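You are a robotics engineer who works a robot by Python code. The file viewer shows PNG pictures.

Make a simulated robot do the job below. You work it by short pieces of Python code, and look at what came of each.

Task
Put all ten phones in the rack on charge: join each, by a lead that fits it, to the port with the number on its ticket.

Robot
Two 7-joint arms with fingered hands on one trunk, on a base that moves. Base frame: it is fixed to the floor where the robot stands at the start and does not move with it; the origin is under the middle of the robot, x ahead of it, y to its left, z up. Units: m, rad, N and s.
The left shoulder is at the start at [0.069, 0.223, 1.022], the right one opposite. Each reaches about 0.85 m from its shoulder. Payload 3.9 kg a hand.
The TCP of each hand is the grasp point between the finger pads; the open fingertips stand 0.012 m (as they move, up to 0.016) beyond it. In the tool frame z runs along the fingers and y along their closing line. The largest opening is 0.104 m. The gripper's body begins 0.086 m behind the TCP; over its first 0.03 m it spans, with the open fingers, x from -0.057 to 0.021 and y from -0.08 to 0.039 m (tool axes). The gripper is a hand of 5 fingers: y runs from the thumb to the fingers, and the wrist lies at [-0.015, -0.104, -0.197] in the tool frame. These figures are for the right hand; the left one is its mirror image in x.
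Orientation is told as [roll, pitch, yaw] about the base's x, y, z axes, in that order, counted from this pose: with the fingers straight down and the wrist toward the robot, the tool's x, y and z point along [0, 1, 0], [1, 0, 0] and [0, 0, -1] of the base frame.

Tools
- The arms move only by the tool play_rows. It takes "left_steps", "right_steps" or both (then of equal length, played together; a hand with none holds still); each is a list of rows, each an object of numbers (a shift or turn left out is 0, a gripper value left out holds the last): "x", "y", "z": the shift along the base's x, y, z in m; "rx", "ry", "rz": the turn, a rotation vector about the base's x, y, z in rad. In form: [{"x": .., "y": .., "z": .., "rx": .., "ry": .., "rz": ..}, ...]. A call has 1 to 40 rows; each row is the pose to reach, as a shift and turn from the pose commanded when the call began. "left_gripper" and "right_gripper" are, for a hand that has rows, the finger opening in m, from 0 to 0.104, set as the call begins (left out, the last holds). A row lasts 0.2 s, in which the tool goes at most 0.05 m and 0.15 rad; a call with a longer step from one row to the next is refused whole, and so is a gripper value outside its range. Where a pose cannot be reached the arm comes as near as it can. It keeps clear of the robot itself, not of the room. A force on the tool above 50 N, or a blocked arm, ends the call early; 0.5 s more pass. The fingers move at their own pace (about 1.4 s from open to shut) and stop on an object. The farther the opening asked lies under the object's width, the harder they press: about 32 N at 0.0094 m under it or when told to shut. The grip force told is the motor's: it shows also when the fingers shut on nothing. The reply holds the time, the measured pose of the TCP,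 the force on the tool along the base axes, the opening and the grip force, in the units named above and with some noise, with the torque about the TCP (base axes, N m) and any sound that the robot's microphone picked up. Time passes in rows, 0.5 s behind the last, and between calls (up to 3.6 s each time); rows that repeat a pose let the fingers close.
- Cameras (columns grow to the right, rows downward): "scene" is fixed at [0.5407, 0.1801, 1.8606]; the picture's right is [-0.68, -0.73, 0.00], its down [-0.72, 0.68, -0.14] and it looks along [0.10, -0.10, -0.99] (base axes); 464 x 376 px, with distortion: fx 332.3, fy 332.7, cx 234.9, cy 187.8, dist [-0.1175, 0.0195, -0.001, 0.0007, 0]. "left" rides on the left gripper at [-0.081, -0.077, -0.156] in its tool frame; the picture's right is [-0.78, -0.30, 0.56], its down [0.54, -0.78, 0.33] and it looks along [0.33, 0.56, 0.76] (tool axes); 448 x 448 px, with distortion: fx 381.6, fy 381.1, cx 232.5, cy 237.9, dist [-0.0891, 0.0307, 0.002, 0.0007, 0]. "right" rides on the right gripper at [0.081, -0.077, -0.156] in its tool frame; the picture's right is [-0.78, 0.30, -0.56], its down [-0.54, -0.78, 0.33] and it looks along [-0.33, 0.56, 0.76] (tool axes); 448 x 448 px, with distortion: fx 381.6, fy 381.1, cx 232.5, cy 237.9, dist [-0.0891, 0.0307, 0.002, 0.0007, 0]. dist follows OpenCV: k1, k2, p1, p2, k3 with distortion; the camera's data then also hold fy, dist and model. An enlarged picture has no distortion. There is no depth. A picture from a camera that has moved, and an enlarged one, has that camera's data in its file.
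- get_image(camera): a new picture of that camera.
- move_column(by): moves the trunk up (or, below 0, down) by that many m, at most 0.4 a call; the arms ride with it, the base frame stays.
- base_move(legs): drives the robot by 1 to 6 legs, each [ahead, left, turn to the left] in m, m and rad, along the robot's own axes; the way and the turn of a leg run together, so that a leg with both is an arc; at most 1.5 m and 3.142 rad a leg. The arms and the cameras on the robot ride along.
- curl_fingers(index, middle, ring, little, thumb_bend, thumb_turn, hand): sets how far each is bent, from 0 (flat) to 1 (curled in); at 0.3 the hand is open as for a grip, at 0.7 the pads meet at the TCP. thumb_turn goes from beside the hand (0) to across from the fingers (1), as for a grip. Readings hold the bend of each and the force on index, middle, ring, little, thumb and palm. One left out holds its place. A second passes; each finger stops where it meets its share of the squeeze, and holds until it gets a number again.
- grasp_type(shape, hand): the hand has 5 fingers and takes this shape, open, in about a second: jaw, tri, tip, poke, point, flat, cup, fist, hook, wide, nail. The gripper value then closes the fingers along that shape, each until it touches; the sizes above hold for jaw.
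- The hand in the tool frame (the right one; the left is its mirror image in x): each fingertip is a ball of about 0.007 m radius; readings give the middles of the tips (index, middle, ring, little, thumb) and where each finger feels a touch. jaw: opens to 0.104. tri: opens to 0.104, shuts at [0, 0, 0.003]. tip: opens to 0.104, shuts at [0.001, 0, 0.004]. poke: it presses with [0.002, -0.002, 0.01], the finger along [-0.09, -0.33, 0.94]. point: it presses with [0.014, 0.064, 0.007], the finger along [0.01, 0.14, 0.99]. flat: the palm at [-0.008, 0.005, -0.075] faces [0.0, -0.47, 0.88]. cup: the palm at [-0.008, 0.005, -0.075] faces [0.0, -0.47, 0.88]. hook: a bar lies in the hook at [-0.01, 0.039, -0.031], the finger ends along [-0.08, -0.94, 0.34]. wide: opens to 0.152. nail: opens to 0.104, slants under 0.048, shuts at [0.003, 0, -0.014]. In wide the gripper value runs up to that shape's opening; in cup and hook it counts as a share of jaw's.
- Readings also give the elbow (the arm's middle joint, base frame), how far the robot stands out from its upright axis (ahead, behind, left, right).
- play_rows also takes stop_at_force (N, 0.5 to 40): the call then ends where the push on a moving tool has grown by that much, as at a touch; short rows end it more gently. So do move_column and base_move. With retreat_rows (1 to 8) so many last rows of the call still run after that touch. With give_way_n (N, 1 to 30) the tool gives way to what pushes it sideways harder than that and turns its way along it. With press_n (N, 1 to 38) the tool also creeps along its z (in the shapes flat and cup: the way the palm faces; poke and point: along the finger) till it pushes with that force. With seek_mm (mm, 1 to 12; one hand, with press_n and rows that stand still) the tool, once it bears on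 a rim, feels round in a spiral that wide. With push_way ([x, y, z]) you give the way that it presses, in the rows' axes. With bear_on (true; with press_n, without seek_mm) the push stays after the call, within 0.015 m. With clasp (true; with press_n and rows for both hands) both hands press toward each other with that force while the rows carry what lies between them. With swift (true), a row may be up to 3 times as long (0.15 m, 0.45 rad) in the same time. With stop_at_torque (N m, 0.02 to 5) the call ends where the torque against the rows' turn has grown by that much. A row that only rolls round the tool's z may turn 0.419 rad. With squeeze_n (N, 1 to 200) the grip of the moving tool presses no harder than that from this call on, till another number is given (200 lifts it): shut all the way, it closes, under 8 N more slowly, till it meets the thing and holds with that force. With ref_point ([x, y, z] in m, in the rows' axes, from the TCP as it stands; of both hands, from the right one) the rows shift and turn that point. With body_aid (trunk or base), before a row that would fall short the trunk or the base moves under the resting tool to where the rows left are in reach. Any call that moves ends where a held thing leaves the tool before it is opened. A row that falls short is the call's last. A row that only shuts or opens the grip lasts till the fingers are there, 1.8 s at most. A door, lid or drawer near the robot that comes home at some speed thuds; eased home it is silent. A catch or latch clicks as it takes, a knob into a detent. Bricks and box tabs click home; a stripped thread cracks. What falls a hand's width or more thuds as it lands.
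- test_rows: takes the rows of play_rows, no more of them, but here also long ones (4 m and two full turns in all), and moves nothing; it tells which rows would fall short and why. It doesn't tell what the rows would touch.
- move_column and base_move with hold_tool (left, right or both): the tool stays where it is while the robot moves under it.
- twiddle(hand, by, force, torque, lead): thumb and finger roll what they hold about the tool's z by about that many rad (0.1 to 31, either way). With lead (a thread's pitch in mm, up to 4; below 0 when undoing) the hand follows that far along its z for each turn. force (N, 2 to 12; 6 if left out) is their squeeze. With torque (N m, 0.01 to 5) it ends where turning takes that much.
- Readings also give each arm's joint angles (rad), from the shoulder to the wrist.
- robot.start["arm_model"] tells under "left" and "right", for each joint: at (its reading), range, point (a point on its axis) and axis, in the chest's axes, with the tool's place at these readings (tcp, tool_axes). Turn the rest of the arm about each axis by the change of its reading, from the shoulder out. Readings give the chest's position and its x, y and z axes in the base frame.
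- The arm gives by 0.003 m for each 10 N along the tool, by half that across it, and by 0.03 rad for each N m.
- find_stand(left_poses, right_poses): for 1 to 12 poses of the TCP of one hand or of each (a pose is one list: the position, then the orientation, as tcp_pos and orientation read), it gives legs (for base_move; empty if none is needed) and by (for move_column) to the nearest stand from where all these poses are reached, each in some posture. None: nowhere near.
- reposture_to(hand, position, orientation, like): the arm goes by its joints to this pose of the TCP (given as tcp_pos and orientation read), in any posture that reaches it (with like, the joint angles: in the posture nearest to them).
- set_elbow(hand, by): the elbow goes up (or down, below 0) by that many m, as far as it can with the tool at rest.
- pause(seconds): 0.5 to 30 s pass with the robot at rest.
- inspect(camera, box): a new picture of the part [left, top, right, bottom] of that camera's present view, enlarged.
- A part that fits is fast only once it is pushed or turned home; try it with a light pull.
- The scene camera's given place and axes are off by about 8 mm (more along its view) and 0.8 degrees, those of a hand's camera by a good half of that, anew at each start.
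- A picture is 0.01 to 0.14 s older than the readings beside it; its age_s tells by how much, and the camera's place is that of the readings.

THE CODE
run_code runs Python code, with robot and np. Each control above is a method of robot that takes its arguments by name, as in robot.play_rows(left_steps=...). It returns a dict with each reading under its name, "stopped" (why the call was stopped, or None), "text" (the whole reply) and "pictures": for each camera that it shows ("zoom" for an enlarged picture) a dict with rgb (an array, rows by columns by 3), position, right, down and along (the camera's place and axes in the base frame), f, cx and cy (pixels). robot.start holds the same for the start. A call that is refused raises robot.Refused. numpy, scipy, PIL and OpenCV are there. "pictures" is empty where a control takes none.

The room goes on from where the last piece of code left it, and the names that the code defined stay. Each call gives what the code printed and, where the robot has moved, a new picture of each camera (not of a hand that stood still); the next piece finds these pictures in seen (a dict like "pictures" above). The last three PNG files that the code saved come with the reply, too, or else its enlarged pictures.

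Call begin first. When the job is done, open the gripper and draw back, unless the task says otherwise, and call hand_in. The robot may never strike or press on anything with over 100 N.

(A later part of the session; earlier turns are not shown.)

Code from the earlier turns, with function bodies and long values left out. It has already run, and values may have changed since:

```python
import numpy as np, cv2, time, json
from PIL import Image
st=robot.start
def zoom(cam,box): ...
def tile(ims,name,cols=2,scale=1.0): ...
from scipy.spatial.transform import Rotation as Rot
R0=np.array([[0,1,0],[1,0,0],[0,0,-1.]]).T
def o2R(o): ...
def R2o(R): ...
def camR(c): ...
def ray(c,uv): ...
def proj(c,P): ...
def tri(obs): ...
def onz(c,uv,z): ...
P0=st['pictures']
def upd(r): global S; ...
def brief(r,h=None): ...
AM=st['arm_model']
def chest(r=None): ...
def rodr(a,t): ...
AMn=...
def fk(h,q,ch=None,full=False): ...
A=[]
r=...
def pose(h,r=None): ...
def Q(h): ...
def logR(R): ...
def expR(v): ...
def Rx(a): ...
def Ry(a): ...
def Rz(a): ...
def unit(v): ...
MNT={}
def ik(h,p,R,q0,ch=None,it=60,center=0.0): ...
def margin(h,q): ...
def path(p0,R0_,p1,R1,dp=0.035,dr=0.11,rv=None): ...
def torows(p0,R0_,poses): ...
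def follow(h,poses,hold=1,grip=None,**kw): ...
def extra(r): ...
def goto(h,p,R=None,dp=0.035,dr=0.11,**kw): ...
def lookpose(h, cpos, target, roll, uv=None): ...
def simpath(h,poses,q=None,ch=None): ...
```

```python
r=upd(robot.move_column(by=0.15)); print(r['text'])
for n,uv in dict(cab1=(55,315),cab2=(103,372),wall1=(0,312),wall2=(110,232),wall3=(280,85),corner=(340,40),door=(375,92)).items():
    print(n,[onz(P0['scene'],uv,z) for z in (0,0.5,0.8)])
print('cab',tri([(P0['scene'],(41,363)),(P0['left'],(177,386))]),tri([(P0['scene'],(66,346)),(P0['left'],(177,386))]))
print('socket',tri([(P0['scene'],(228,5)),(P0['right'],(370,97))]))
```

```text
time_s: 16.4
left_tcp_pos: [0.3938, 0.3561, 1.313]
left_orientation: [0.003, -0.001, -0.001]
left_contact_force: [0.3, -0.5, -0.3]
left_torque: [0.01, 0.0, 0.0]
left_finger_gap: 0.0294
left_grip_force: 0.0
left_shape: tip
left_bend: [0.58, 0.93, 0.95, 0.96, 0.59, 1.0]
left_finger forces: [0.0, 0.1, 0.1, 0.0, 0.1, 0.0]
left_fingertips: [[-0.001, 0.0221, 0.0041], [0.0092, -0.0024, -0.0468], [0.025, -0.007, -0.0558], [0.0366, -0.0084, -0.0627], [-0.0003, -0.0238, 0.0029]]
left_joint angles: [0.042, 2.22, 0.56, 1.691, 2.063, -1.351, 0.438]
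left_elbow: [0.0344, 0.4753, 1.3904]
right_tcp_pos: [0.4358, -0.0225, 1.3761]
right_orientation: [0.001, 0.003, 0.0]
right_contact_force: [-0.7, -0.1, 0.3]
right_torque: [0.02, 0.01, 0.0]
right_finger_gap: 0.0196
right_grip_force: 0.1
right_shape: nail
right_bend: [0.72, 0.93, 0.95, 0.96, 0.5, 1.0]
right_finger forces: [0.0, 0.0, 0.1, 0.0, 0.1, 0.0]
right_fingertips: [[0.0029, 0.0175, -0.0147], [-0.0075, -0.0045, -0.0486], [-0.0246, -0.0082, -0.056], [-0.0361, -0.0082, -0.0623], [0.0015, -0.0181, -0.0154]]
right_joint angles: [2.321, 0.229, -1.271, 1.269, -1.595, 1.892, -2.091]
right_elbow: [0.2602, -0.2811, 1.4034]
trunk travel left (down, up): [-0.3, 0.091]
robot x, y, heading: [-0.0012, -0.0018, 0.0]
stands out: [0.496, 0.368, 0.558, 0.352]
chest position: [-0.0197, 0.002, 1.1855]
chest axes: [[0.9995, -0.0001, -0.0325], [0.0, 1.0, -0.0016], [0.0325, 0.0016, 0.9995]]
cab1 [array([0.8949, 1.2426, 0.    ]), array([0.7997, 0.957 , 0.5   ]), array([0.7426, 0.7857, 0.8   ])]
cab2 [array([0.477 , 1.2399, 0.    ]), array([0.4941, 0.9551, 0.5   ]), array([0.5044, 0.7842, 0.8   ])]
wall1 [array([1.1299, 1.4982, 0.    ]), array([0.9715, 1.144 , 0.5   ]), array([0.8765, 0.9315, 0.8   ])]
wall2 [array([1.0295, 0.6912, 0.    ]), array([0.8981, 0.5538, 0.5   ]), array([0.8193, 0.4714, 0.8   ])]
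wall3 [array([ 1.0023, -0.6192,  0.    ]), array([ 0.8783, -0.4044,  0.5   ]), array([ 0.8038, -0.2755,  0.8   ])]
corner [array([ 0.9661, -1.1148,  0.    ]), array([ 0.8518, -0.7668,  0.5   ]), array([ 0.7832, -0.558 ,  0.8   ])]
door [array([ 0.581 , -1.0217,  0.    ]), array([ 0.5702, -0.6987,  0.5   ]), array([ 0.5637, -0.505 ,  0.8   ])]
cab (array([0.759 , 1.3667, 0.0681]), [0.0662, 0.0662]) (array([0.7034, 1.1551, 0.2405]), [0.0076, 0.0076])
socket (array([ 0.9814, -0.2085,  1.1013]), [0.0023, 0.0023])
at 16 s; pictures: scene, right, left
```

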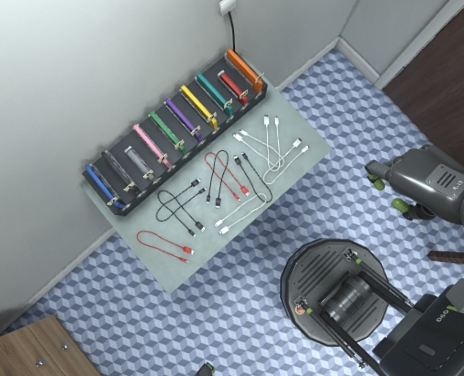

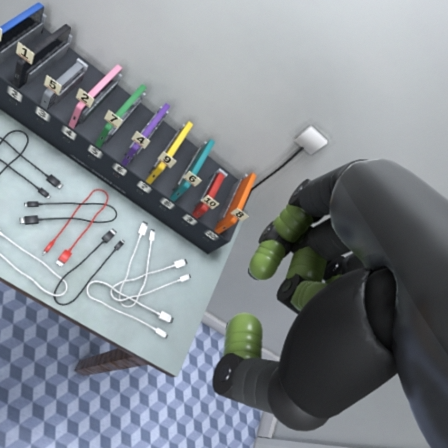

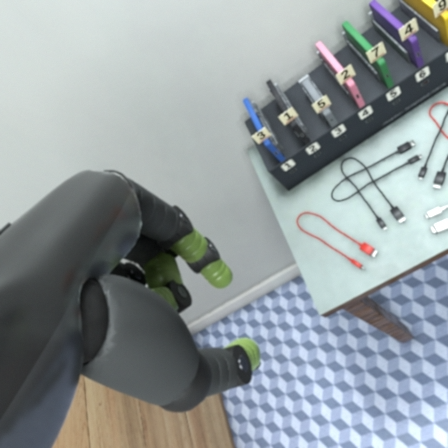

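```python
r=upd(robot.base_move(legs=[[0.2,0.1,0]])); brief(r); print(extra(r),r['robot x, y, heading'],r['chest position'])
TZ=0.785
BOX={'table':([0.52,-0.25,0.70],[1.0,0.46,TZ]),'rack':([0.842,-0.25,TZ],[1.0,0.42,0.86]),'phones':([0.835,-0.23,0.86],[1.02,0.40,0.955]),'wall':([0.975,-2,0],[1.2,2,2.5])}
def dbox(P,lo,hi):
    d=np.maximum(np.array(lo)-P,P-np.array(hi)); return np.linalg.norm(np.maximum(d,0),axis=-1)+np.minimum(d.max(axis=-1),0)
HS=np.array([[0.004,0.040,-0.022,.011],[0.004,0.05,-0.045,.012],[0.004,0.03,-0.085,.015],[0,-0.038,-0.017,.011],[0.003,-0.045,-0.045,.014],[0.005,-0.045,-0.08,.02],
 [-0.012,0.02,-0.04,.012],[-0.028,0.02,-0.045,.012],[-0.043,0.015,-0.055,.012],[-0.036,-0.008,-0.06,.01],[-0.04,0.025,-0.085,.017],[-0.018,-0.02,-0.1,.038],[-0.016,-0.055,-0.13,.04],[-0.015,-0.075,-0.16,.042],[-0.015,-0.104,-0.197,.05],[0.081,-0.077,-0.156,.025],[0.05,-0.08,-0.165,.02]])
def hsph(h,p,R):
    s=HS.copy()
    if h=='left': s[:,0]*=-1
    return np.c_[s[:,:3]@R.T+p,s[:,3]]
def asph(h,q,ch=None):
    p,R,pts,axs=fk(h,q,ch,True)
    L=[np.r_[pts[1]+(pts[3]-pts[1])*t,0.06] for t in (0.35,0.7,1)]+[np.r_[pts[3]+(pts[5]-pts[3])*t,0.055-0.008*t] for t in (0.2,0.4,0.6,0.8)]
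    return np.r_[np.array(L),hsph(h,p,R)]
def envclear(s):
    return min(float((dbox(s[:,:3],*b)-s[:,3]).min()) for b in BOX.values())
def bodyclear(s,ch=None):
    cp,cR=ch if ch is not None else chest()
    P=(s[2:,:3]-cp)@cR
    return float(min((dbox(P,[-0.12,-0.14,-0.35],[0.13,0.14,0.1])-s[2:,3]).min(),(dbox(P,[-0.08,-0.1,0.1],[0.16,0.1,0.38])-s[2:,3]).min()))
def pairclear(a,b):
    return float((np.linalg.norm(a[:,None,:3]-b[None,:,:3],axis=2)-a[:,None,3]-b[None,:,3]).min())
rng=np.random.default_rng(0)
def gik(h,p,R,ch=None,n=24,other=None):
    m=AMn[h]['rng']; out=[]
    for k in range(n):
        q0=m[:,0]+(m[:,1]-m[:,0])*(0.1+0.8*rng.random(7))
        q,e=ik(h,p,R,q0,ch,it=50,center=0.3)
        if e<1e-3 and not any(np.abs(q-o['q']).max()<0.4 for o in out):
            s=asph(h,q,ch)
            out.append(dict(q=q,m=margin(h,q),env=envclear(s[:7]),body=bodyclear(s,ch),oth=pairclear(s,other) if other is not None else 1,el=fk(h,q,ch,True)[2][3]))
    out.sort(key=lambda o:-min(o['m'],0.6)-3*min(o['env']-0.06,0)-3*min(o['body']-0.03,0)-3*min(o['oth']-0.04,0))
    return out
def show(o): print('   q',o['q'].round(2),'m %.2f env %.3f body %.3f oth %.3f'%(o['m'],o['env'],o['body'],o['oth']),'el',o['el'].round(2))
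t0=time.time()
for h,y in (('right',-0.05),('left',0.3)):
  for yaw in (0,-1.57,1.57,3.14):
    print(h,yaw)
    for o in gik(h,np.array([0.72,y,0.80]),Rz(yaw)@R0)[:4]: show(o)
print(time.time()-t0)
```

```text
left p [0.5957 0.4536 1.3137] o [ 0.003 -0.002 -0.003] F [1.2, 0.4, 0.7] T [0.01, 0.0, 0.0] gap 0.0294 grip 0.0 ff [0.0, 0.1, 0.0, 0.0, 0.0, 0.0]
right p [0.6356 0.0749 1.3765] o [ 0.001  0.001 -0.002] F [-0.9, -0.1, 0.1] T [0.03, -0.02, 0.0] gap 0.0196 grip 0.0 ff [0.1, 0.0, 0.0, 0.0, 0.0, 0.1]
[] [0.203, 0.1009, -0.005] [0.1812, 0.1005, 1.1849]
right 0
   q [ 0.84  0.62 -1.13  1.72  0.43 -1.24  1.03] m 0.77 env 0.162 body 0.206 oth 1.000 el [ 0.43 -0.3   1.  ]
   q [ 0.41  0.21 -0.4   1.72  0.08 -1.4   0.42] m 0.61 env 0.109 body 0.094 oth 1.000 el [ 0.36 -0.18  0.89]
   q [ 1.15  0.68 -1.55  1.72  0.54 -1.11  1.29] m 0.79 env 0.178 body 0.226 oth 1.000 el [ 0.46 -0.32  1.07]
   q [ 1.52  0.61 -2.07  1.72 -2.51  0.92 -1.53] m 0.36 env 0.195 body 0.236 oth 1.000 el [ 0.5  -0.3   1.15]
right -1.57
   q [ 1.5   0.15 -2.06  1.16 -1.79  1.63 -0.5 ] m 0.38 env 0.129 body 0.202 oth 1.000 el [ 0.54 -0.16  1.14]
   q [ 1.45  0.18 -1.96  1.16  1.26 -1.69  2.63] m 0.32 env 0.128 body 0.203 oth 1.000 el [ 0.54 -0.16  1.13]
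   q [ 0.65 -0.32 -0.11  1.16 -0.87 -1.9   1.6 ] m 0.08 env 0.122 body 0.052 oth 1.000 el [ 0.42 -0.02  0.94]
   q [ 0.66 -0.26 -0.22  1.16  2.4   1.96 -1.48] m 0.05 env 0.119 body 0.058 oth 1.000 el [ 0.42 -0.04  0.94]
right 1.57
   q [ 1.13  0.6  -1.34  1.16 -1.3   1.1   1.91] m 0.91 env 0.113 body 0.242 oth 1.000 el [ 0.47 -0.29  1.06]
   q [ 0.85  0.46 -0.74  1.16  1.4  -1.39 -1.21] m 0.61 env 0.114 body 0.201 oth 1.000 el [ 0.45 -0.26  0.99]
   q [ 1.19  0.61 -1.45  1.16  1.93 -1.04 -1.25] m 0.93 env 0.114 body 0.246 oth 1.000 el [ 0.48 -0.29  1.07]
   q [ 1.34  0.6  -1.74  1.16 -0.97  0.92  1.82] m 0.82 env 0.114 body 0.252 oth 1.000 el [ 0.49 -0.29  1.11]
right 3.14
left 0
   q [ 1.14  0.81 -1.54  1.74  0.58 -1.02  1.22] m 0.77 env 0.179 body 0.240 oth 1.000 el [0.44 0.55 1.08]
   q [ 0.54  0.57 -0.66  1.74  0.36 -1.28  0.68] m 0.73 env 0.136 body 0.190 oth 1.000 el [0.37 0.49 0.95]
   q [ 0.36  0.2  -0.2   1.74  0.12 -1.39  0.24] m 0.60 env 0.109 body 0.087 oth 1.000 el [0.34 0.38 0.89]
   q [ 1.46  0.77 -1.99  1.74 -2.52  0.88 -1.67] m 0.34 env 0.192 body 0.247 oth 1.000 el [0.47 0.54 1.14]
left -1.57
   q [ 1.04  0.66 -1.15  1.13 -1.36  1.22  1.82] m 0.79 env 0.118 body 0.245 oth 1.000 el [0.45 0.51 1.05]
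   q [ 1.3   0.69 -1.65  1.13 -0.99  1.01  1.73] m 0.91 env 0.119 body 0.260 oth 1.000 el [0.47 0.51 1.1 ]
   q [ 0.85  0.54 -0.71  1.13  1.46 -1.43 -1.31] m 0.58 env 0.117 body 0.214 oth 1.000 el [0.44 0.48 1.  ]
   q [ 1.59 -0.28  2.25  1.13  1.71  1.44  0.64] m 0.12 env 0.110 body 0.168 oth 1.000 el [0.54 0.25 1.17]
left 1.57
   q [ 1.5   0.3  -2.05  1.25 -1.85  1.61 -0.53] m 0.40 env 0.130 body 0.217 oth 1.000 el [0.54 0.4  1.14]
   q [ 1.44  0.33 -1.93  1.25  1.19 -1.68  2.59] m 0.33 env 0.129 body 0.218 oth 1.000 el [0.53 0.41 1.13]
   q [ 0.62 -0.27 -0.02  1.25 -0.9  -1.86  1.48] m 0.13 env 0.115 body 0.048 oth 1.000 el [0.41 0.23 0.93]
   q [ 0.62 -0.28 -0.01  1.25  2.23  1.85 -1.66] m 0.12 env 0.115 body 0.047 oth 1.000 el [0.41 0.23 0.93]
left 3.14
4.927490234375
at 19 s; pictures: scene, right, left
```

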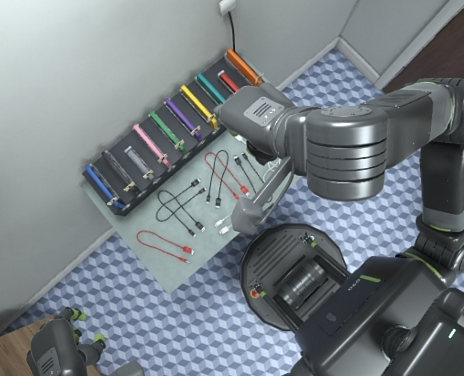

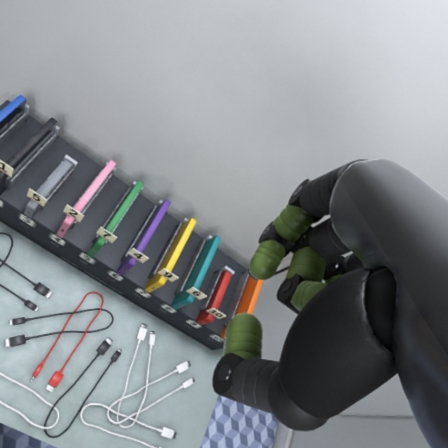

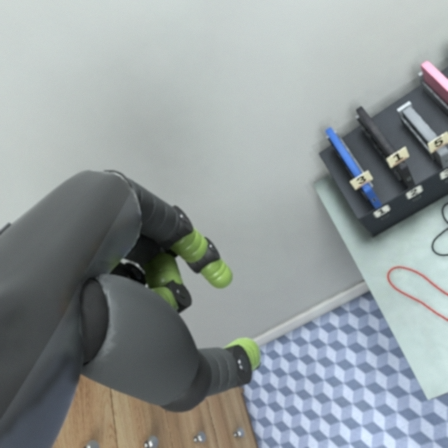

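```python
def repost(h,p,R,like=None):
    a=dict(hand=h,position=[float(v) for v in p],orientation=[float(v) for v in R2o(R)])
    if like is not None: a['like']=[float(v) for v in like]
    r=upd(robot.reposture_to(**a))
    if r['stopped']: print('STOPPED',r['stopped'])
    return r
def jpath_clear(h,q0,q1,other=None):
    w=[9,9,9]
    for t in np.linspace(0,1,25):
        s=asph(h,q0+(q1-q0)*t)
        w=[min(w[0],envclear(s)),min(w[1],bodyclear(s)),min(w[2],pairclear(s,other) if other is not None else 9)]
    return np.round(w,3)
pR=np.array([0.68,-0.05,1.12]); RR=Rz(0.3)@R0
for o in gik('right',pR,RR)[:6]: show(o); print(jpath_clear('right',Q('right'),o['q'],asph('left',Q('left'))))
oth=asph('right',gik('right',pR,RR)[0]['q'])
for roll in np.arange(-3,3.1,0.75):
    p,R=lookpose('left',np.array([0.55,0.35,1.2]),pR+[-0.03,0,0.08],roll)
    g=gik('left',p,R,n=10,other=oth); print(roll,p,envclear(hsph('left',p,R)))
    for o in g[:2]: show(o); print(jpath_clear('left',Q('left'),o['q'],oth))
```

```text
q [ 1.9   0.84 -1.5   1.94 -1.76  1.33 -2.29] m 0.57 env 0.370 body 0.208 oth 1.000 el [ 0.44 -0.36  1.25]
[0.21  0.105 0.179]
   q [ 2.17  0.82 -1.85  1.94  1.5  -1.13  0.88] m 0.57 env 0.374 body 0.205 oth 1.000 el [ 0.42 -0.35  1.31]
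[0.194 0.105 0.134]
   q [ 1.7   0.81 -1.26  1.94  1.3  -1.46  0.82] m 0.54 env 0.368 body 0.208 oth 1.000 el [ 0.46 -0.35  1.21]
[0.176 0.105 0.13 ]
   q [-0.81  2.36  1.09  1.94  1.57 -1.    0.88] m 0.20 env 0.377 body 0.202 oth 1.000 el [ 0.41 -0.34  1.34]
[0.188 0.105 0.179]
   q [-0.81  2.36  1.09  1.94 -1.57  1.   -2.26] m 0.20 env 0.377 body 0.202 oth 1.000 el [ 0.41 -0.34  1.34]
[0.183 0.105 0.179]
-3.0 [0.5478 0.1682 1.2596] 0.35041313002954233
-2.25 [0.5204 0.1614 1.2121] 0.32984810219726013
-1.5 [0.5318 0.1642 1.1581] 0.2770042639473657
   q [ 0.23  0.35  0.04  2.31 -1.46  1.15 -1.65] m 0.20 env 0.179 body 0.135 oth 0.177 el [0.3  0.44 0.89]
[0.179 0.135 0.177]
   q [ 0.38  0.99 -0.41  2.31 -0.98  0.49 -1.97] m 0.20 env 0.255 body 0.176 oth 0.177 el [0.3  0.59 1.01]
[0.224 0.176 0.177]
-0.75 [0.5759 0.1752 1.1266] 0.22473796576452065
   q [ 0.4   0.61 -0.18  2.04  1.98 -0.96  0.49] m 0.47 env 0.181 body 0.203 oth 0.187 el [0.34 0.51 0.94]
[0.181 0.203 0.187]
   q [ 0.38  0.42 -0.03  2.05 -1.31  1.16 -2.57] m 0.43 env 0.157 body 0.158 oth 0.187 el [0.34 0.45 0.91]
[0.157 0.158 0.187]
0.0 [0.6289 0.1885 1.1345] 0.23295015518914813
   q [ 0.61  0.42 -0.06  1.84  1.85 -1.27 -0.15] m 0.67 env 0.138 body 0.175 oth 0.184 el [0.4  0.45 0.94]
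[0.138 0.175 0.184]
0.75 [0.6625 0.1969 1.1775] 0.25797653883258725
   q [ 0.86  0.63 -0.29  1.79  2.01 -1.12 -0.82] m 0.72 env 0.194 body 0.237 oth 0.167 el [0.43 0.51 1.02]
[0.194 0.212 0.167]
   q [ 1.43  1.05 -1.22  1.79 -0.34  0.71  1.77] m 0.72 env 0.309 body 0.237 oth 0.167 el [0.4  0.6  1.16]
[0.211 0.212 0.167]
1.5 [0.6586 0.1959 1.2327] 0.2976301827463641
   q [ 0.93  0.49 -0.12  1.91  1.78 -1.3  -1.25] m 0.60 env 0.182 body 0.220 oth 0.145 el [0.46 0.47 1.02]
[0.182 0.212 0.145]
   q [ 1.09  0.86 -0.53  1.91 -1.02  0.91  1.71] m 0.60 env 0.277 body 0.231 oth 0.145 el [0.42 0.56 1.09]
[0.266 0.212 0.145]
2.25 [0.6193 0.1861 1.2703] 0.33490315083535116
   q [ 0.92  0.52 -0.09  2.16  1.68 -1.27 -1.74] m 0.36 env 0.184 body 0.172 oth 0.129 el [0.46 0.48 1.02]
[0.184 0.172 0.129]
   q [ 1.2   1.04 -0.65  2.16  2.09 -0.69 -1.97] m 0.35 env 0.334 body 0.172 oth 0.129 el [0.39 0.6  1.13]
[0.316 0.172 0.129]
3.0 [0.5657 0.1727 1.2701] 0.3508268173939569
   q [ 0.76  0.62 -0.08  2.42  1.61 -1.1  -2.36] m 0.10 env 0.184 body 0.118 oth 0.130 el [0.41 0.51 1.  ]
[0.184 0.118 0.13 ]
   q [-0.19  2.16  0.35  2.42 -1.93 -0.45  1.48] m 0.10 env 0.458 body 0.118 oth 0.130 el [0.28 0.59 1.36]
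[0.239 0.118 0.127]
at 19 s; pictures: none, as the robot has not moved
```

```python
r=repost('right',pR,RR,[1.3,0.8,-1.0,1.94,0.3,-1.3,0.8]); print(extra(r),Q('right'))
p,R=lookpose('left',np.array([0.55,0.35,1.2]),pR+[-0.03,0,0.08],0.0)
r=repost('left',p,R,[0.61,0.42,-0.06,1.84,1.85,-1.27,-0.15]); print(extra(r),Q('left')); brief(r)
def img(cam):
    r=robot.get_image(camera=cam); return r['pictures'][cam]
def zat(cam,P,half,c=None):
    c=c or img(cam); uv=proj(c,P); H,W=c['rgb'].shape[:2]
    hp=half
    x=int(np.clip(round(uv[0]-hp),0,W-2*hp)); y=int(np.clip(round(uv[1]-hp),0,H-2*hp))
    return zoom(cam,[x,y,x+2*hp,y+2*hp])
z1=zat('left',pR+[-0.03,0,0.08],130); z2=zat('left',pR+[0,0,0.03],55)
tile([z1,z2],'a.png')
```

```text
[] [ 1.431  0.709 -0.885  1.948  1.154 -1.702  0.737]
[] [ 1.834  1.066 -1.974  1.854  0.387  0.681  1.761]
left p [0.6278 0.1878 1.134 ] o [-0.865 -0.749 -0.744] F [-0.5, 0.1, 0.6] T [0.0, -0.03, 0.02] gap 0.0294 grip 0.0 ff [0.1, 0.0, 0.0, 0.1, 0.0, 0.0]
right p [ 0.6807 -0.0498  1.1201] o [0.    0.003 0.299] F [-1.0, -0.7, 0.4] T [-0.01, 0.0, -0.01] gap 0.0197 grip 0.1 ff [0.0, 0.1, 0.0, 0.0, 0.1, 0.0]
at 31 s; pictures: scene, right, left, a.png
```

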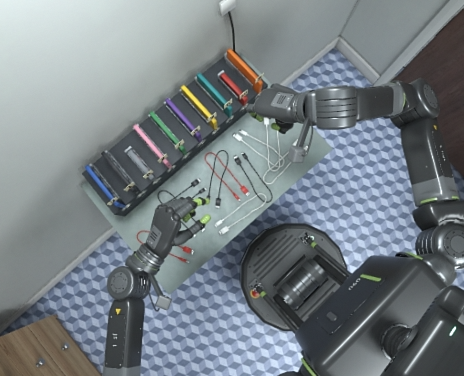

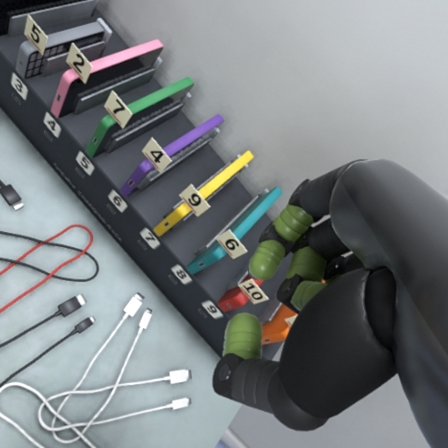

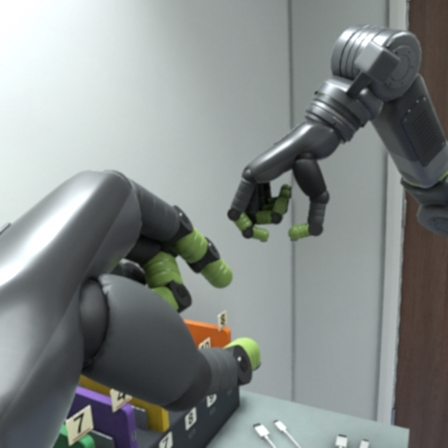

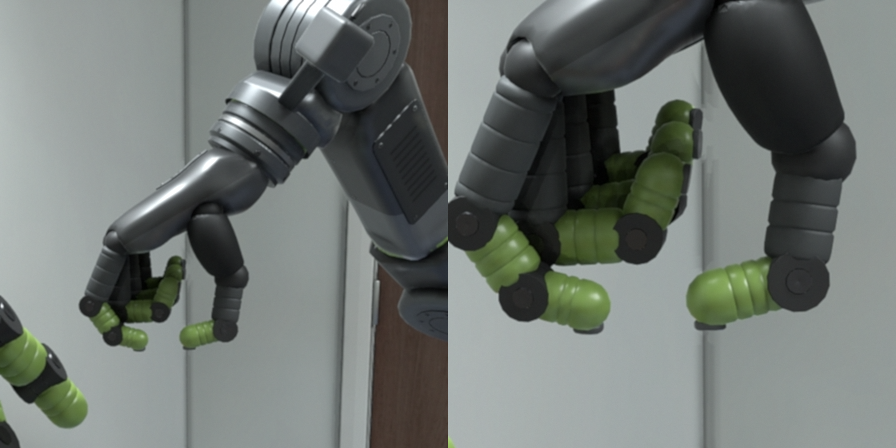

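```python
def other(h): return 'left' if h=='right' else 'right'
def checkpath(h,poses,q=None,oth=None):
    qs,w,mm=simpath(h,poses,q)
    oth=asph(other(h),Q(other(h))) if oth is None else oth
    ss=[asph(h,x) for x in qs]
    return dict(err=w,m=mm,env=min(envclear(s) for s in ss),envarm=min(envclear(s[:7]) for s in ss),body=min(bodyclear(s) for s in ss),oth=min(pairclear(s,oth) for s in ss),q=qs[-1],n=len(poses))
def fmt(c): return 'err %.4f m %.2f env %.3f arm %.3f body %.3f oth %.3f n %d q %s'%(c['err'],c['m'],c['env'],c['envarm'],c['body'],c['oth'],c['n'],c['q'].round(2))
def planview(h,cpos,target,rolls=np.arange(-3.1,3.1,0.3),uv=None,env=0.04,oth=0.05,verbose=False):
    best=None
    for roll in rolls:
        p,R=lookpose(h,np.array(cpos,float),target,roll,uv)
        if envclear(hsph(h,p,R))<env: continue
        ps=path(*pose(h),p,R); c=checkpath(h,ps)
        if verbose: print(round(roll,2),fmt(c))
        if c['err']>0.002 or c['env']<env or c['body']<0.03 or c['oth']<oth or c['envarm']<0.05: continue
        sc=min(c['m'],0.5)-0.01*c['n']+2*min(c['env'],0.08)
        if best is None or sc>best[0]: best=(sc,roll,p,R,ps,c)
    return best
def view(h,cpos,target,**kw):
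    b=planview(h,cpos,target,**kw)
    if b is None: print('no view'); return None
    print(h,'roll',round(b[1],2),fmt(b[5]))
    r=follow(h,b[4],hold=3)
    return r
# rough port places
def portA(k): return np.array([0.8549-0.0011*(k-3),0.2447-0.063*(k-3),0.807])
PHZ={k:0.893 for k in range(1,11)}; PHZ[3]=PHZ[9]=0.88
def portP(k): return np.array([portA(k)[0]-0.0055,portA(k)[1],PHZ[k]])
r=view('left',[0.58,0.27,0.98],[0.85,0.28,0.87])
c=img('left'); VL=[c]
zs=[zat('left',portP(k),38,c) for k in (1,2,3,4)]+[zat('left',portA(k),38,c) for k in (2,3)]
tile(zs,'a.png',3)
```

```text
left roll 0.5 err 0.0000 m 0.41 env 0.075 arm 0.175 body 0.209 oth 0.207 n 13 q [ 0.87  1.06 -1.34  2.01 -0.17 -0.89  1.67]
at 35 s; pictures: scene, left, a.png
```

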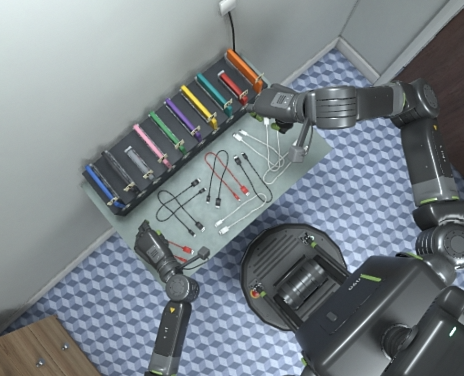

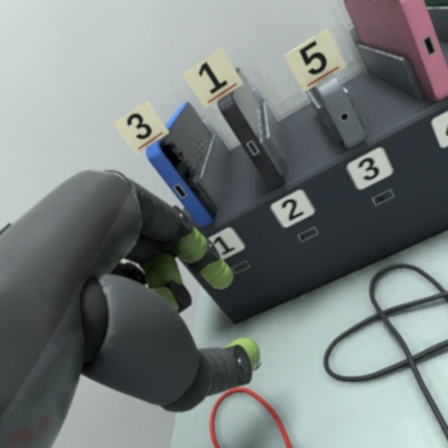

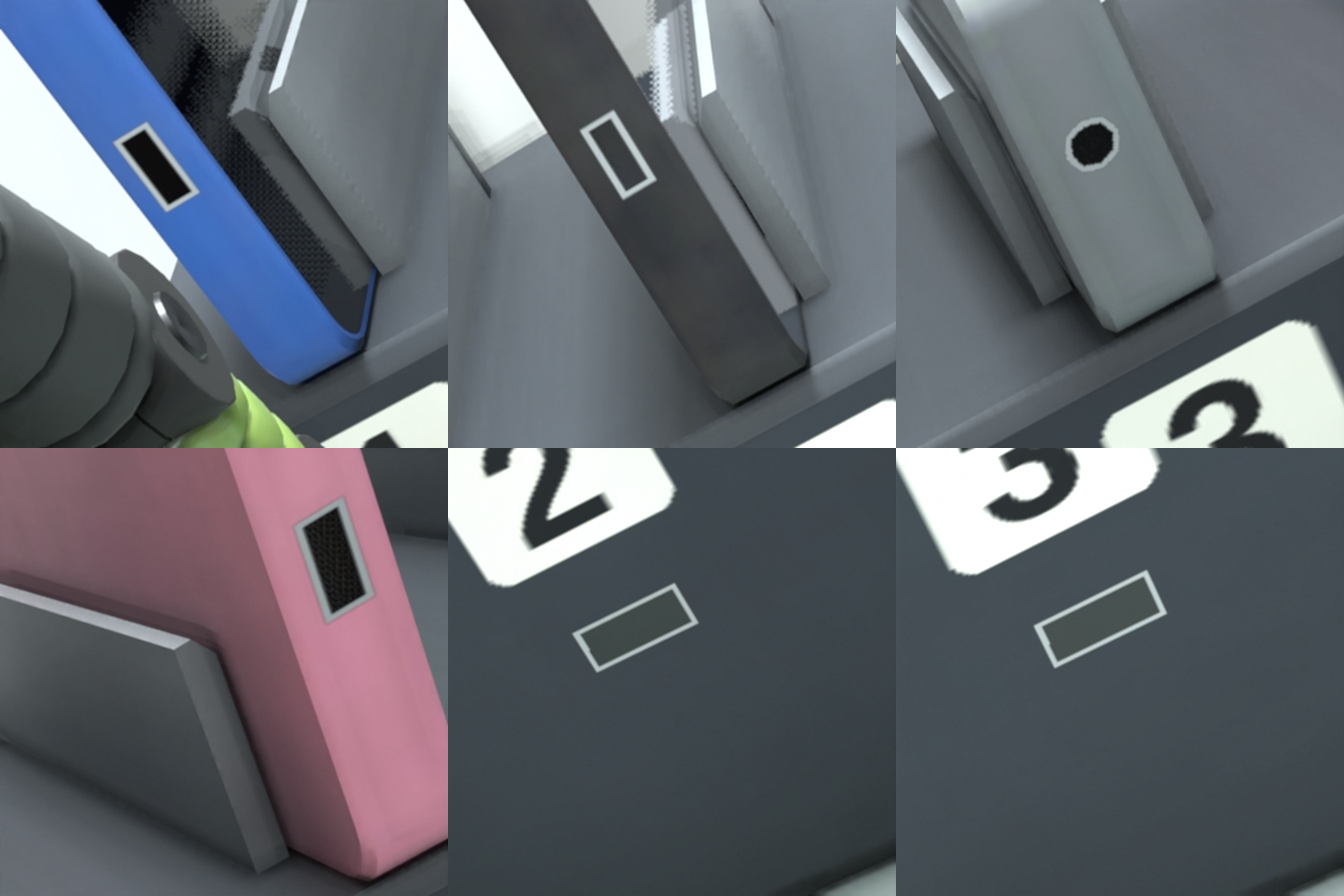

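```python
HANDPOLY=np.array([[215,448],[205,370],[220,305],[240,230],[290,170],[340,150],[400,150],[448,190],[448,448]],np.int32)
def visible(h,c,P,m=14):
    if (np.array(P)-c['position'])@c['along']<0.05: return False
    u,v=proj(c,P)
    q=(np.array(P)-c['position'])@camR(c)
    if np.hypot(q[0],q[1])/q[2]>0.95: return False
    if not(m<u<448-m and m<v<448-m): return False
    if h=='left': u=465-u
    return cv2.pointPolygonTest(HANDPOLY,(float(u),float(v)),True)<-3
VIEWS=[]
def grab(h):
    c=img(h); d=dict(h=h,c=c,z={},pose=pose(h),q=Q(h),base=S['robot x, y, heading'])
    for k in range(1,11):
        for n,P in (('A%d'%k,portA(k)),('P%d'%k,portP(k))):
            v=unit(c['position']-P)
            if visible(h,c,P) and v[0]<-0.4 and np.linalg.norm(c['position']-P)<0.5:
                d['z'][n]=zat(h,P,37,c)
    VIEWS.append(d); print('  grabbed',h,list(d['z']))
t0=time.time()
grab('left'); grab('right')
print({k:v for k,v in VIEWS[0]['z']['A3'].items() if k!='rgb'}); print({k:v for k,v in VIEWS[0]['c'].items() if k!='rgb'})
for cp,tg,rolls in [([0.58,0.15,0.98],[0.85,0.17,0.85],np.arange(-0.6,0.7,0.3)),([0.57,0.18,1.0],[0.85,0.1,0.85],np.arange(1.2,2.4,0.3)),([0.6,0.40,1.0],[0.85,0.3,0.85],np.arange(0.6,2,0.3)),([0.56,0.30,1.02],[0.85,0.33,0.85],np.arange(-1.5,-0.3,0.3))]:
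    if view('left',cp,tg,rolls=rolls): grab('left')
print(time.time()-t0)
```

```text
grabbed left ['A1', 'A2', 'P2', 'A3', 'P3', 'P4']
  grabbed right ['P4', 'P5', 'P6', 'P7', 'P8']
{'position': array([0.5822, 0.2708, 0.9781]), 'right': array([ 0.026 , -0.8418, -0.5392]), 'down': array([-0.5064,  0.454 , -0.7332]), 'along': array([ 0.8619,  0.2921, -0.4144]), 'f': 2200.5, 'cx': -676.8, 'cy': 407.7, 'age_s': 0.087}
{'position': array([0.5822, 0.2708, 0.9781]), 'right': array([ 0.026 , -0.8418, -0.5392]), 'down': array([-0.5064,  0.454 , -0.7332]), 'along': array([ 0.8619,  0.2921, -0.4144]), 'f': 381.6, 'cx': 232.5, 'cy': 237.9, 'fy': 381.1, 'dist': array([-0.0891,  0.0307,  0.002 ,  0.0007,  0.    ]), 'model': 'radial', 'age_s': 0.087}
left roll 0.6 err 0.0000 m 0.48 env 0.075 arm 0.173 body 0.168 oth 0.235 n 4 q [ 0.9   0.73 -1.34  2.01 -0.09 -1.25  1.46]
  grabbed left ['A3', 'P3', 'A4', 'P4', 'A5', 'P5', 'P6']
left roll 1.2 err 0.0000 m 0.50 env 0.065 arm 0.186 body 0.174 oth 0.221 n 8 q [ 1.24  0.76 -1.5   1.97  0.32 -0.94  0.65]
  grabbed left ['A2', 'A3', 'A4', 'P4', 'A5', 'P5', 'A6', 'P6', 'A7', 'P7']
left roll 1.8 err 0.0000 m 0.54 env 0.044 arm 0.253 body 0.218 oth 0.241 n 6 q [ 1.59  1.1  -1.82  1.82  0.83 -0.45 -0.39]
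  grabbed left ['A1', 'P1', 'A2', 'P2', 'A3', 'P3', 'A4', 'P4']
left roll -1.5 err 0.0000 m 0.42 env 0.046 arm 0.159 body 0.129 oth 0.296 n 26 q [ 1.25  0.72 -1.97  2.1  -0.12 -1.5  -2.25]
  grabbed left ['A1', 'P1', 'A2', 'P2', 'A3', 'P3', 'A4', 'P4', 'A5', 'P5']
64.96884036064148
at 47 s; pictures: scene, left, 106_zoom.png, 107_zoom.png, 108_zoom.png
```

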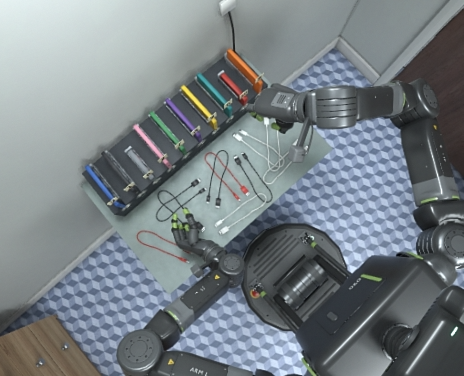

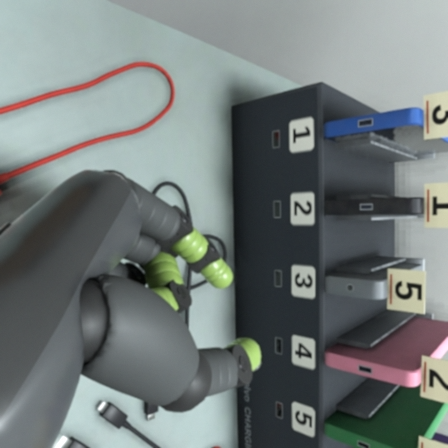

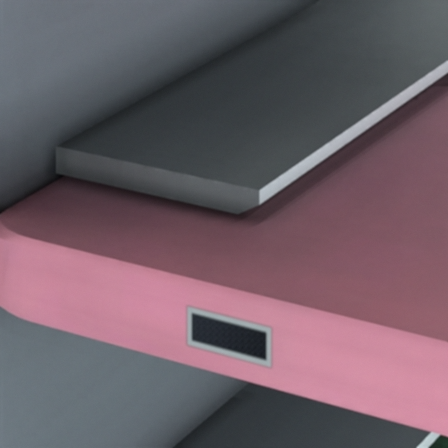

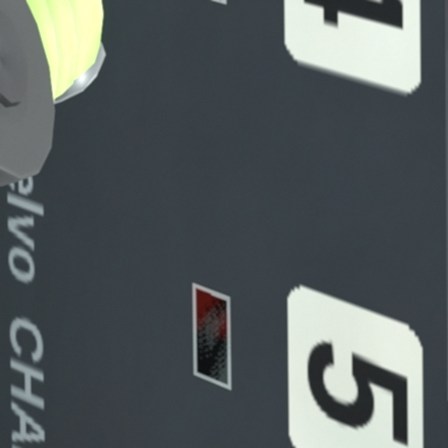

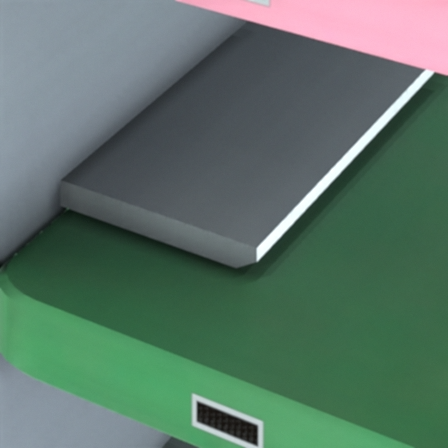

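```python
for cp,tg,rolls in [([0.55,0.12,1.02],[0.85,0.02,0.85],np.arange(-0.9,0.1,0.3)),([0.6,0.22,0.99],[0.85,0.02,0.85],np.arange(0,1.3,0.3))]:
    if view('left',cp,tg,rolls=rolls): grab('left')
PARK={'left':(np.array([0.62,0.47,1.05]),Rz(-0.5)@R0),'right':(np.array([0.62,-0.27,1.05]),Rz(0.5)@R0)}
def safe_goto(h,p,R,env=0.02,oth=0.03,force=False,**kw):
    ps=path(*pose(h),np.array(p,float),R); c=checkpath(h,ps)
    if not force and (c['err']>0.003 or c['env']<env or c['oth']<oth or c['body']<0.0):
        print('UNSAFE',h,fmt(c)); return None
    return follow(h,ps,**kw)
safe_goto('left',*PARK['left'])
for cp,tg,rolls in [([0.58,-0.10,0.98],[0.85,-0.12,0.85],np.arange(-0.7,0.1,0.3)),([0.58,0.0,0.99],[0.85,0.0,0.85],np.arange(-0.6,0.7,0.3)),([0.57,0.0,1.0],[0.85,0.1,0.85],np.arange(-2.4,-1.1,0.3)),([0.6,-0.22,1.0],[0.85,-0.12,0.85],np.arange(-2,-0.5,0.3)),([0.56,-0.12,1.02],[0.85,-0.14,0.85],np.arange(0.3,1.6,0.3)),([0.55,0.1,1.02],[0.85,0.16,0.85],np.arange(-0.1,1.0,0.3)),([0.6,-0.02,0.99],[0.85,0.18,0.85],np.arange(-1.3,0,0.3))]:
    if view('right',cp,tg,rolls=rolls): grab('right')
Image.fromarray(np.zeros((8,8,3),np.uint8)).save('a.png')
```

```text
left roll -0.9 err 0.0001 m 0.29 env 0.051 arm 0.150 body 0.115 oth 0.201 n 8 q [ 1.47  0.28 -2.27  1.98 -0.14 -1.33 -2.66]
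  grabbed left ['A3', 'A4', 'A5', 'P5', 'A6', 'P6', 'A7', 'P7', 'A8', 'P8', 'A9', 'A10']
left roll 0.0 err 0.0002 m 0.05 env 0.056 arm 0.155 body 0.129 oth 0.208 n 11 q [ 1.68  0.58 -2.48  1.69 -0.97 -0.57 -2.95]
  grabbed left ['P5', 'A6', 'P6', 'A7', 'P7', 'A8', 'P8', 'A9']
UNSAFE left err 0.0870 m 0.05 env 0.062 arm 0.208 body 0.239 oth 0.272 n 11 q [ 1.28  1.5  -1.02  1.97 -1.49  1.15 -2.95]
right roll -0.7 err 0.0000 m 0.37 env 0.076 arm 0.188 body 0.206 oth 0.251 n 8 q [ 0.66  1.09 -1.01  2.02  0.03 -0.88  1.22]
  grabbed right ['P7', 'A8', 'P8', 'A9', 'P9', 'A10']
right roll -0.6 err 0.0000 m 0.47 env 0.075 arm 0.175 body 0.180 oth 0.170 n 4 q [ 0.65  0.78 -0.98  2.03  0.   -1.08  1.15]
  grabbed right ['P5', 'A6', 'P6', 'A7', 'P7', 'A8', 'P8']
right roll -1.2 err 0.0000 m 0.48 env 0.065 arm 0.183 body 0.184 oth 0.140 n 8 q [ 1.05  0.77 -1.25  1.96  0.37 -0.9   0.4 ]
  grabbed right ['A3', 'A4', 'P4', 'A5', 'P5', 'A6', 'P6', 'A7', 'A8']
right roll -1.7 err 0.0000 m 0.56 env 0.042 arm 0.242 body 0.223 oth 0.164 n 6 q [ 1.36  1.15 -1.51  1.78  1.01 -0.48 -0.58]
  grabbed right ['A7', 'P7', 'A8', 'P8', 'A9', 'P9', 'A10', 'P10']
right roll 0.3 err 0.0000 m 0.37 env 0.043 arm 0.159 body 0.169 oth 0.287 n 21 q [ 0.03  0.83 -0.42  2.14 -0.07 -0.9   1.87]
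  grabbed right ['A7', 'A8', 'P8', 'A9', 'P9', 'A10', 'P10']
right roll -0.1 err 0.0000 m 0.35 env 0.081 arm 0.143 body 0.114 oth 0.084 n 7 q [ 0.53  0.47 -0.97  2.04 -0.12 -1.15  1.44]
  grabbed right ['A3', 'P3', 'A4', 'P4', 'A5', 'P5', 'P6']
right roll -0.1 err 0.0000 m 0.51 env 0.054 arm 0.147 body 0.137 oth 0.093 n 5 q [ 0.91  0.78 -1.3   1.69  0.52 -0.25  1.1 ]
  grabbed right ['P1', 'A2', 'P2', 'A3', 'P3', 'A4', 'P4', 'A5', 'P5']
at 74 s; pictures: scene, right, left, a.png
```

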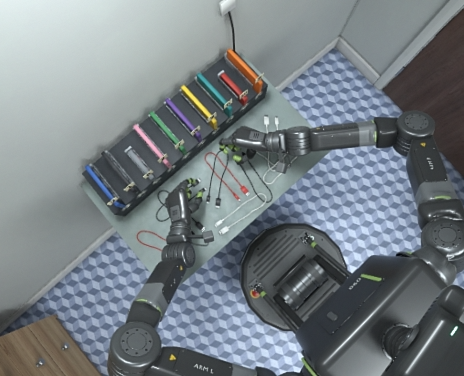

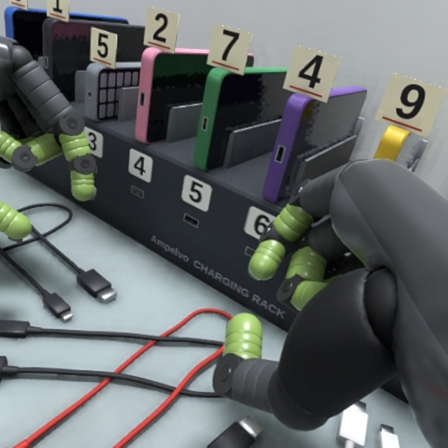

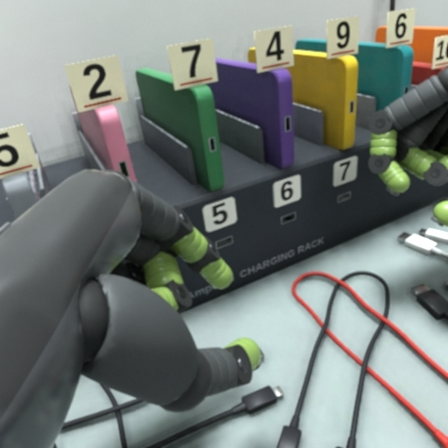

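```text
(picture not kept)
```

```python
import pickle
from scipy import ndimage as ndi
from scipy.optimize import minimize
def rectify(c,O,ex,ey,half,res):
    hx,hy=(half,half) if np.isscalar(half) else half
    xs=np.arange(-round(hx/res),round(hx/res)+1)*res; ys=np.arange(-round(hy/res),round(hy/res)+1)*res
    X,Y=np.meshgrid(xs,ys); P=np.array(O)+X[...,None]*np.array(ex)+Y[...,None]*np.array(ey)
    uv=proj(c,P.reshape(-1,3)).reshape(*X.shape,2).astype(np.float32)
    return cv2.remap(c['rgb'],uv[...,0],uv[...,1],cv2.INTER_CUBIC,borderMode=cv2.BORDER_CONSTANT)
RYAW=-0.0175
EX=Rz(RYAW)@[0,-1.,0]; EY=np.array([0,0,-1.]); NX=Rz(RYAW)@[1.,0,0]
def rimpts(kind,w,h,n=14):
    if kind=='round':
        a=np.linspace(0,2*np.pi,48,endpoint=False); N=np.c_[np.cos(a),np.sin(a)]; return N*w/2,N
    t=np.linspace(-0.8,0.8,n); o=np.ones(n); z=0*o
    P=np.r_[np.c_[t*w/2,o*h/2],np.c_[t*w/2,-o*h/2],np.c_[o*w/2,t*h/2],np.c_[-o*w/2,t*h/2]]
    N=np.r_[np.c_[z,o],np.c_[z,-o],np.c_[o,z],np.c_[-o,z]]
    return P,N
def findrim(z,name,O,half=0.014,res=1e-4):
    im=rectify(z,O,EX,EY,half,res); g=ndi.gaussian_filter(im.min(axis=2).astype(float),1.0); n=g.shape[0]//2
    kind='round' if name in('P3','P9') else 'rect'
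    w,h=(45,45) if kind=='round' else ((135,55) if name[0]=='A' else (38,88))
    th=g-ndi.grey_opening(g,size=(13,13)); th=np.clip(th,0,50)
    T=np.zeros((int(h)+21,int(w)+21),np.float32); P,N=rimpts(kind,w,h,60)
    T[np.round(P[:,1]+T.shape[0]//2).astype(int),np.round(P[:,0]+T.shape[1]//2).astype(int)]=1; T=ndi.gaussian_filter(T,3)
    m=cv2.matchTemplate(th.astype(np.float32),T,cv2.TM_CCOEFF_NORMED); _,sc,_,loc=cv2.minMaxLoc(m)
    x0=np.array([loc[0]+T.shape[1]//2,loc[1]+T.shape[0]//2,w,h,0.])
    def cost(x,gg):
        P,N=rimpts(kind,x[2],x[3]); a=x[4]/100; P=P@np.array([[np.cos(a),np.sin(a)],[-np.sin(a),np.cos(a)]])
        return -ndi.map_coordinates(gg,[P[:,1]+x[1],P[:,0]+x[0]],order=1).mean()
    for s in (3,1.5):
        gg=ndi.gaussian_filter(th,s); x0=minimize(cost,x0,args=(gg,),method='Powell',options=dict(xtol=0.02,ftol=1e-5,direc=np.eye(5)*0.5)).x
    Pw=np.array(O)+(x0[0]-n)*res*EX+(x0[1]-n)*res*EY
    return dict(uv=proj(z,Pw),P=Pw,w=x0[2]*res,h=x0[3]*res,a=x0[4]/100,sc=sc,q=-cost(x0,th),im=im,x=x0)
OBS=[]
for i,v in enumerate(VIEWS):
    for nme,z in v['z'].items():
        k=int(nme[1:]); O=portA(k) if nme[0]=='A' else portP(k)
        f=findrim(z,nme,O); f.update(i=i,name=nme,z=z,h_=v['h']); OBS.append(f)
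ims=[]
for f in OBS:
    im=f['im'].copy(); x=f['x']; cv2.circle(im,(int(x[0]),int(x[1])),4,(255,0,0),-1); im=cv2.resize(im,(100,100),interpolation=cv2.INTER_AREA)
    cv2.putText(im,'%d %s %.2f'%(f['i'],f['name'],f['sc']),(2,10),0,0.35,(255,255,0),1); ims.append(im)
tile(ims,'a.png',13)
```

```text
at 74 s; pictures: a.png
```

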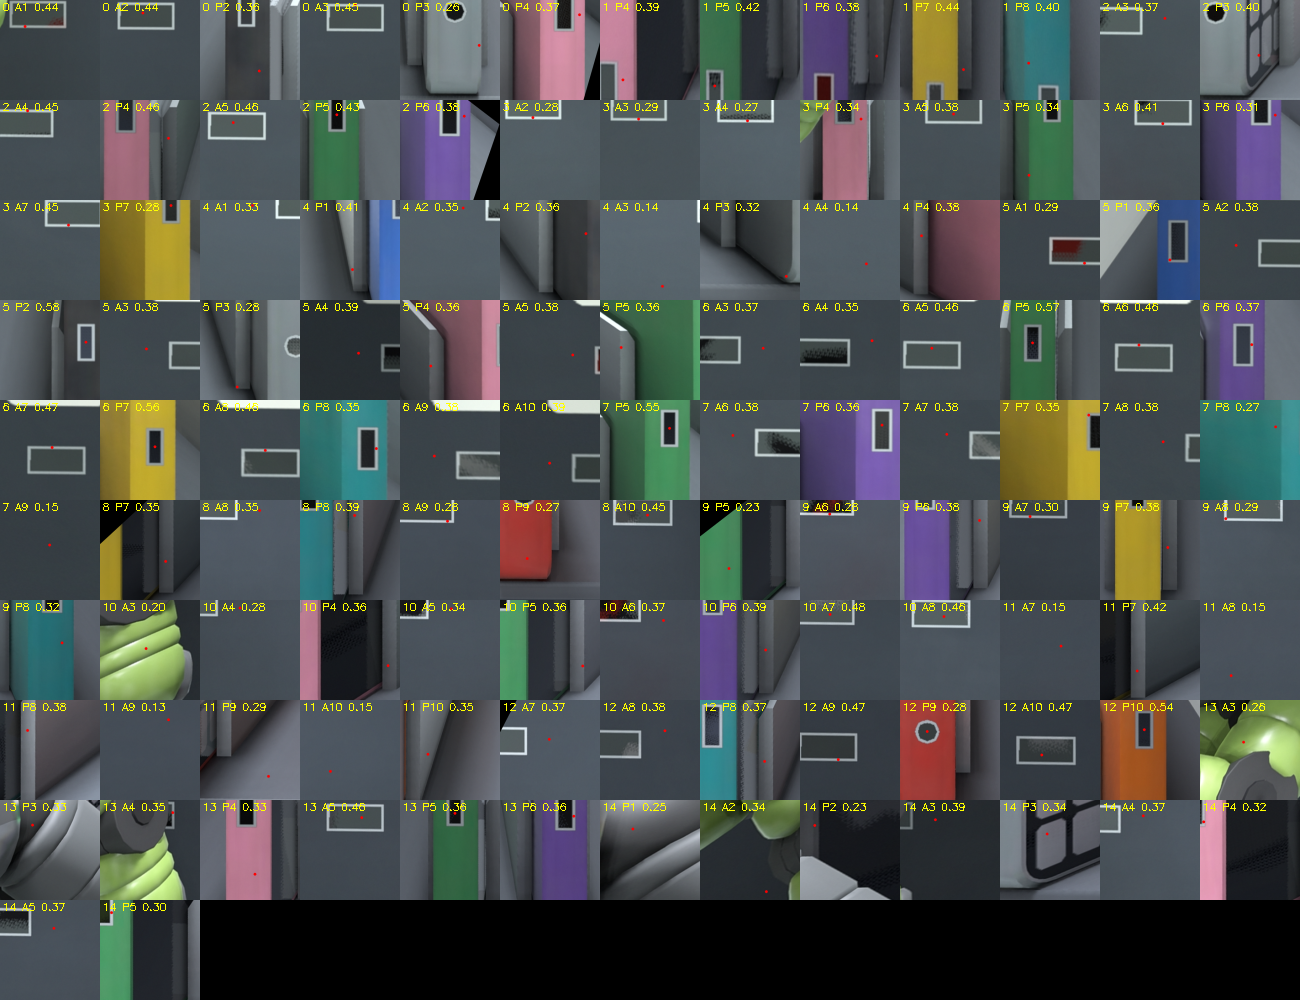

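```python
SZ={'A':(150,66),'C':(45,108),'M':(37,92),'B':(56,56)}
PT={1:'C',2:'M',3:'B',4:'C',5:'M',6:'C',7:'M',8:'C',9:'B',10:'M'}
def findrim(z,name,O,half=0.03,res=1e-4):
    im=rectify(z,O,EX,EY,half,res); g=ndi.gaussian_filter(im.min(axis=2).astype(float),1.0); n=g.shape[0]//2
    ty='A' if name[0]=='A' else PT[int(name[1:])]
    kind='round' if ty=='B' else 'rect'
    th=g-ndi.grey_opening(g,size=(15,15)); th=np.clip(th,0,70); best=None
    for s in (0.94,1.0,1.06):
        w,h=np.array(SZ[ty])*s
        T=np.zeros((int(h)//2*2+21,int(w)//2*2+21),np.float32); P,N=rimpts(kind,w,h,60)
        T[np.round(P[:,1]+T.shape[0]//2).astype(int),np.round(P[:,0]+T.shape[1]//2).astype(int)]=1; T=ndi.gaussian_filter(T,3)
        m=cv2.matchTemplate(th.astype(np.float32),T,cv2.TM_CCOEFF_NORMED); _,sc,_,loc=cv2.minMaxLoc(m)
        if best is None or sc>best[0]: best=(sc,np.array([loc[0]+T.shape[1]//2,loc[1]+T.shape[0]//2,w,h,0.]))
    sc,x0=best
    def cost(x,gg):
        P,N=rimpts(kind,x[2],x[3]); a=x[4]/100; P=P@np.array([[np.cos(a),np.sin(a)],[-np.sin(a),np.cos(a)]])
        return -ndi.map_coordinates(gg,[P[:,1]+x[1],P[:,0]+x[0]],order=1).mean()
    for s in (3,2):
        gg=ndi.gaussian_filter(th,s); x0=minimize(cost,x0,args=(gg,),method='Nelder-Mead',options=dict(xatol=0.03,fatol=1e-4,initial_simplex=np.r_[[x0],x0+np.eye(5)*1.5])).x
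    Pw=np.array(O)+(x0[0]-n)*res*EX+(x0[1]-n)*res*EY
    return dict(uv=proj(z,Pw),P=Pw,w=x0[2]*res,h=x0[3]*res,a=x0[4]/100,sc=sc,q=-cost(x0,th),im=im,x=x0)
OBS=[]
for i,v in enumerate(VIEWS):
    for nme,z in v['z'].items():
        k=int(nme[1:]); O=portA(k) if nme[0]=='A' else portP(k)
        f=findrim(z,nme,O); f.update(i=i,name=nme,z=z,h_=v['h']); OBS.append(f)
def obstile(OBS,name='a.png'):
    ims=[]
    for f in OBS:
        x=f['x']; im=cv2.getRectSubPix(f['im'],(200,200),(float(x[0]),float(x[1]))); im=cv2.resize(im,(80,80),interpolation=cv2.INTER_AREA)
        cv2.putText(im,'%d %s %.2f'%(f['i'],f['name'],f['sc']),(2,10),0,0.33,(255,255,0),1); ims.append(im)
    tile(ims,name,13)
obstile(OBS)
```

```text
at 74 s; pictures: a.png
```

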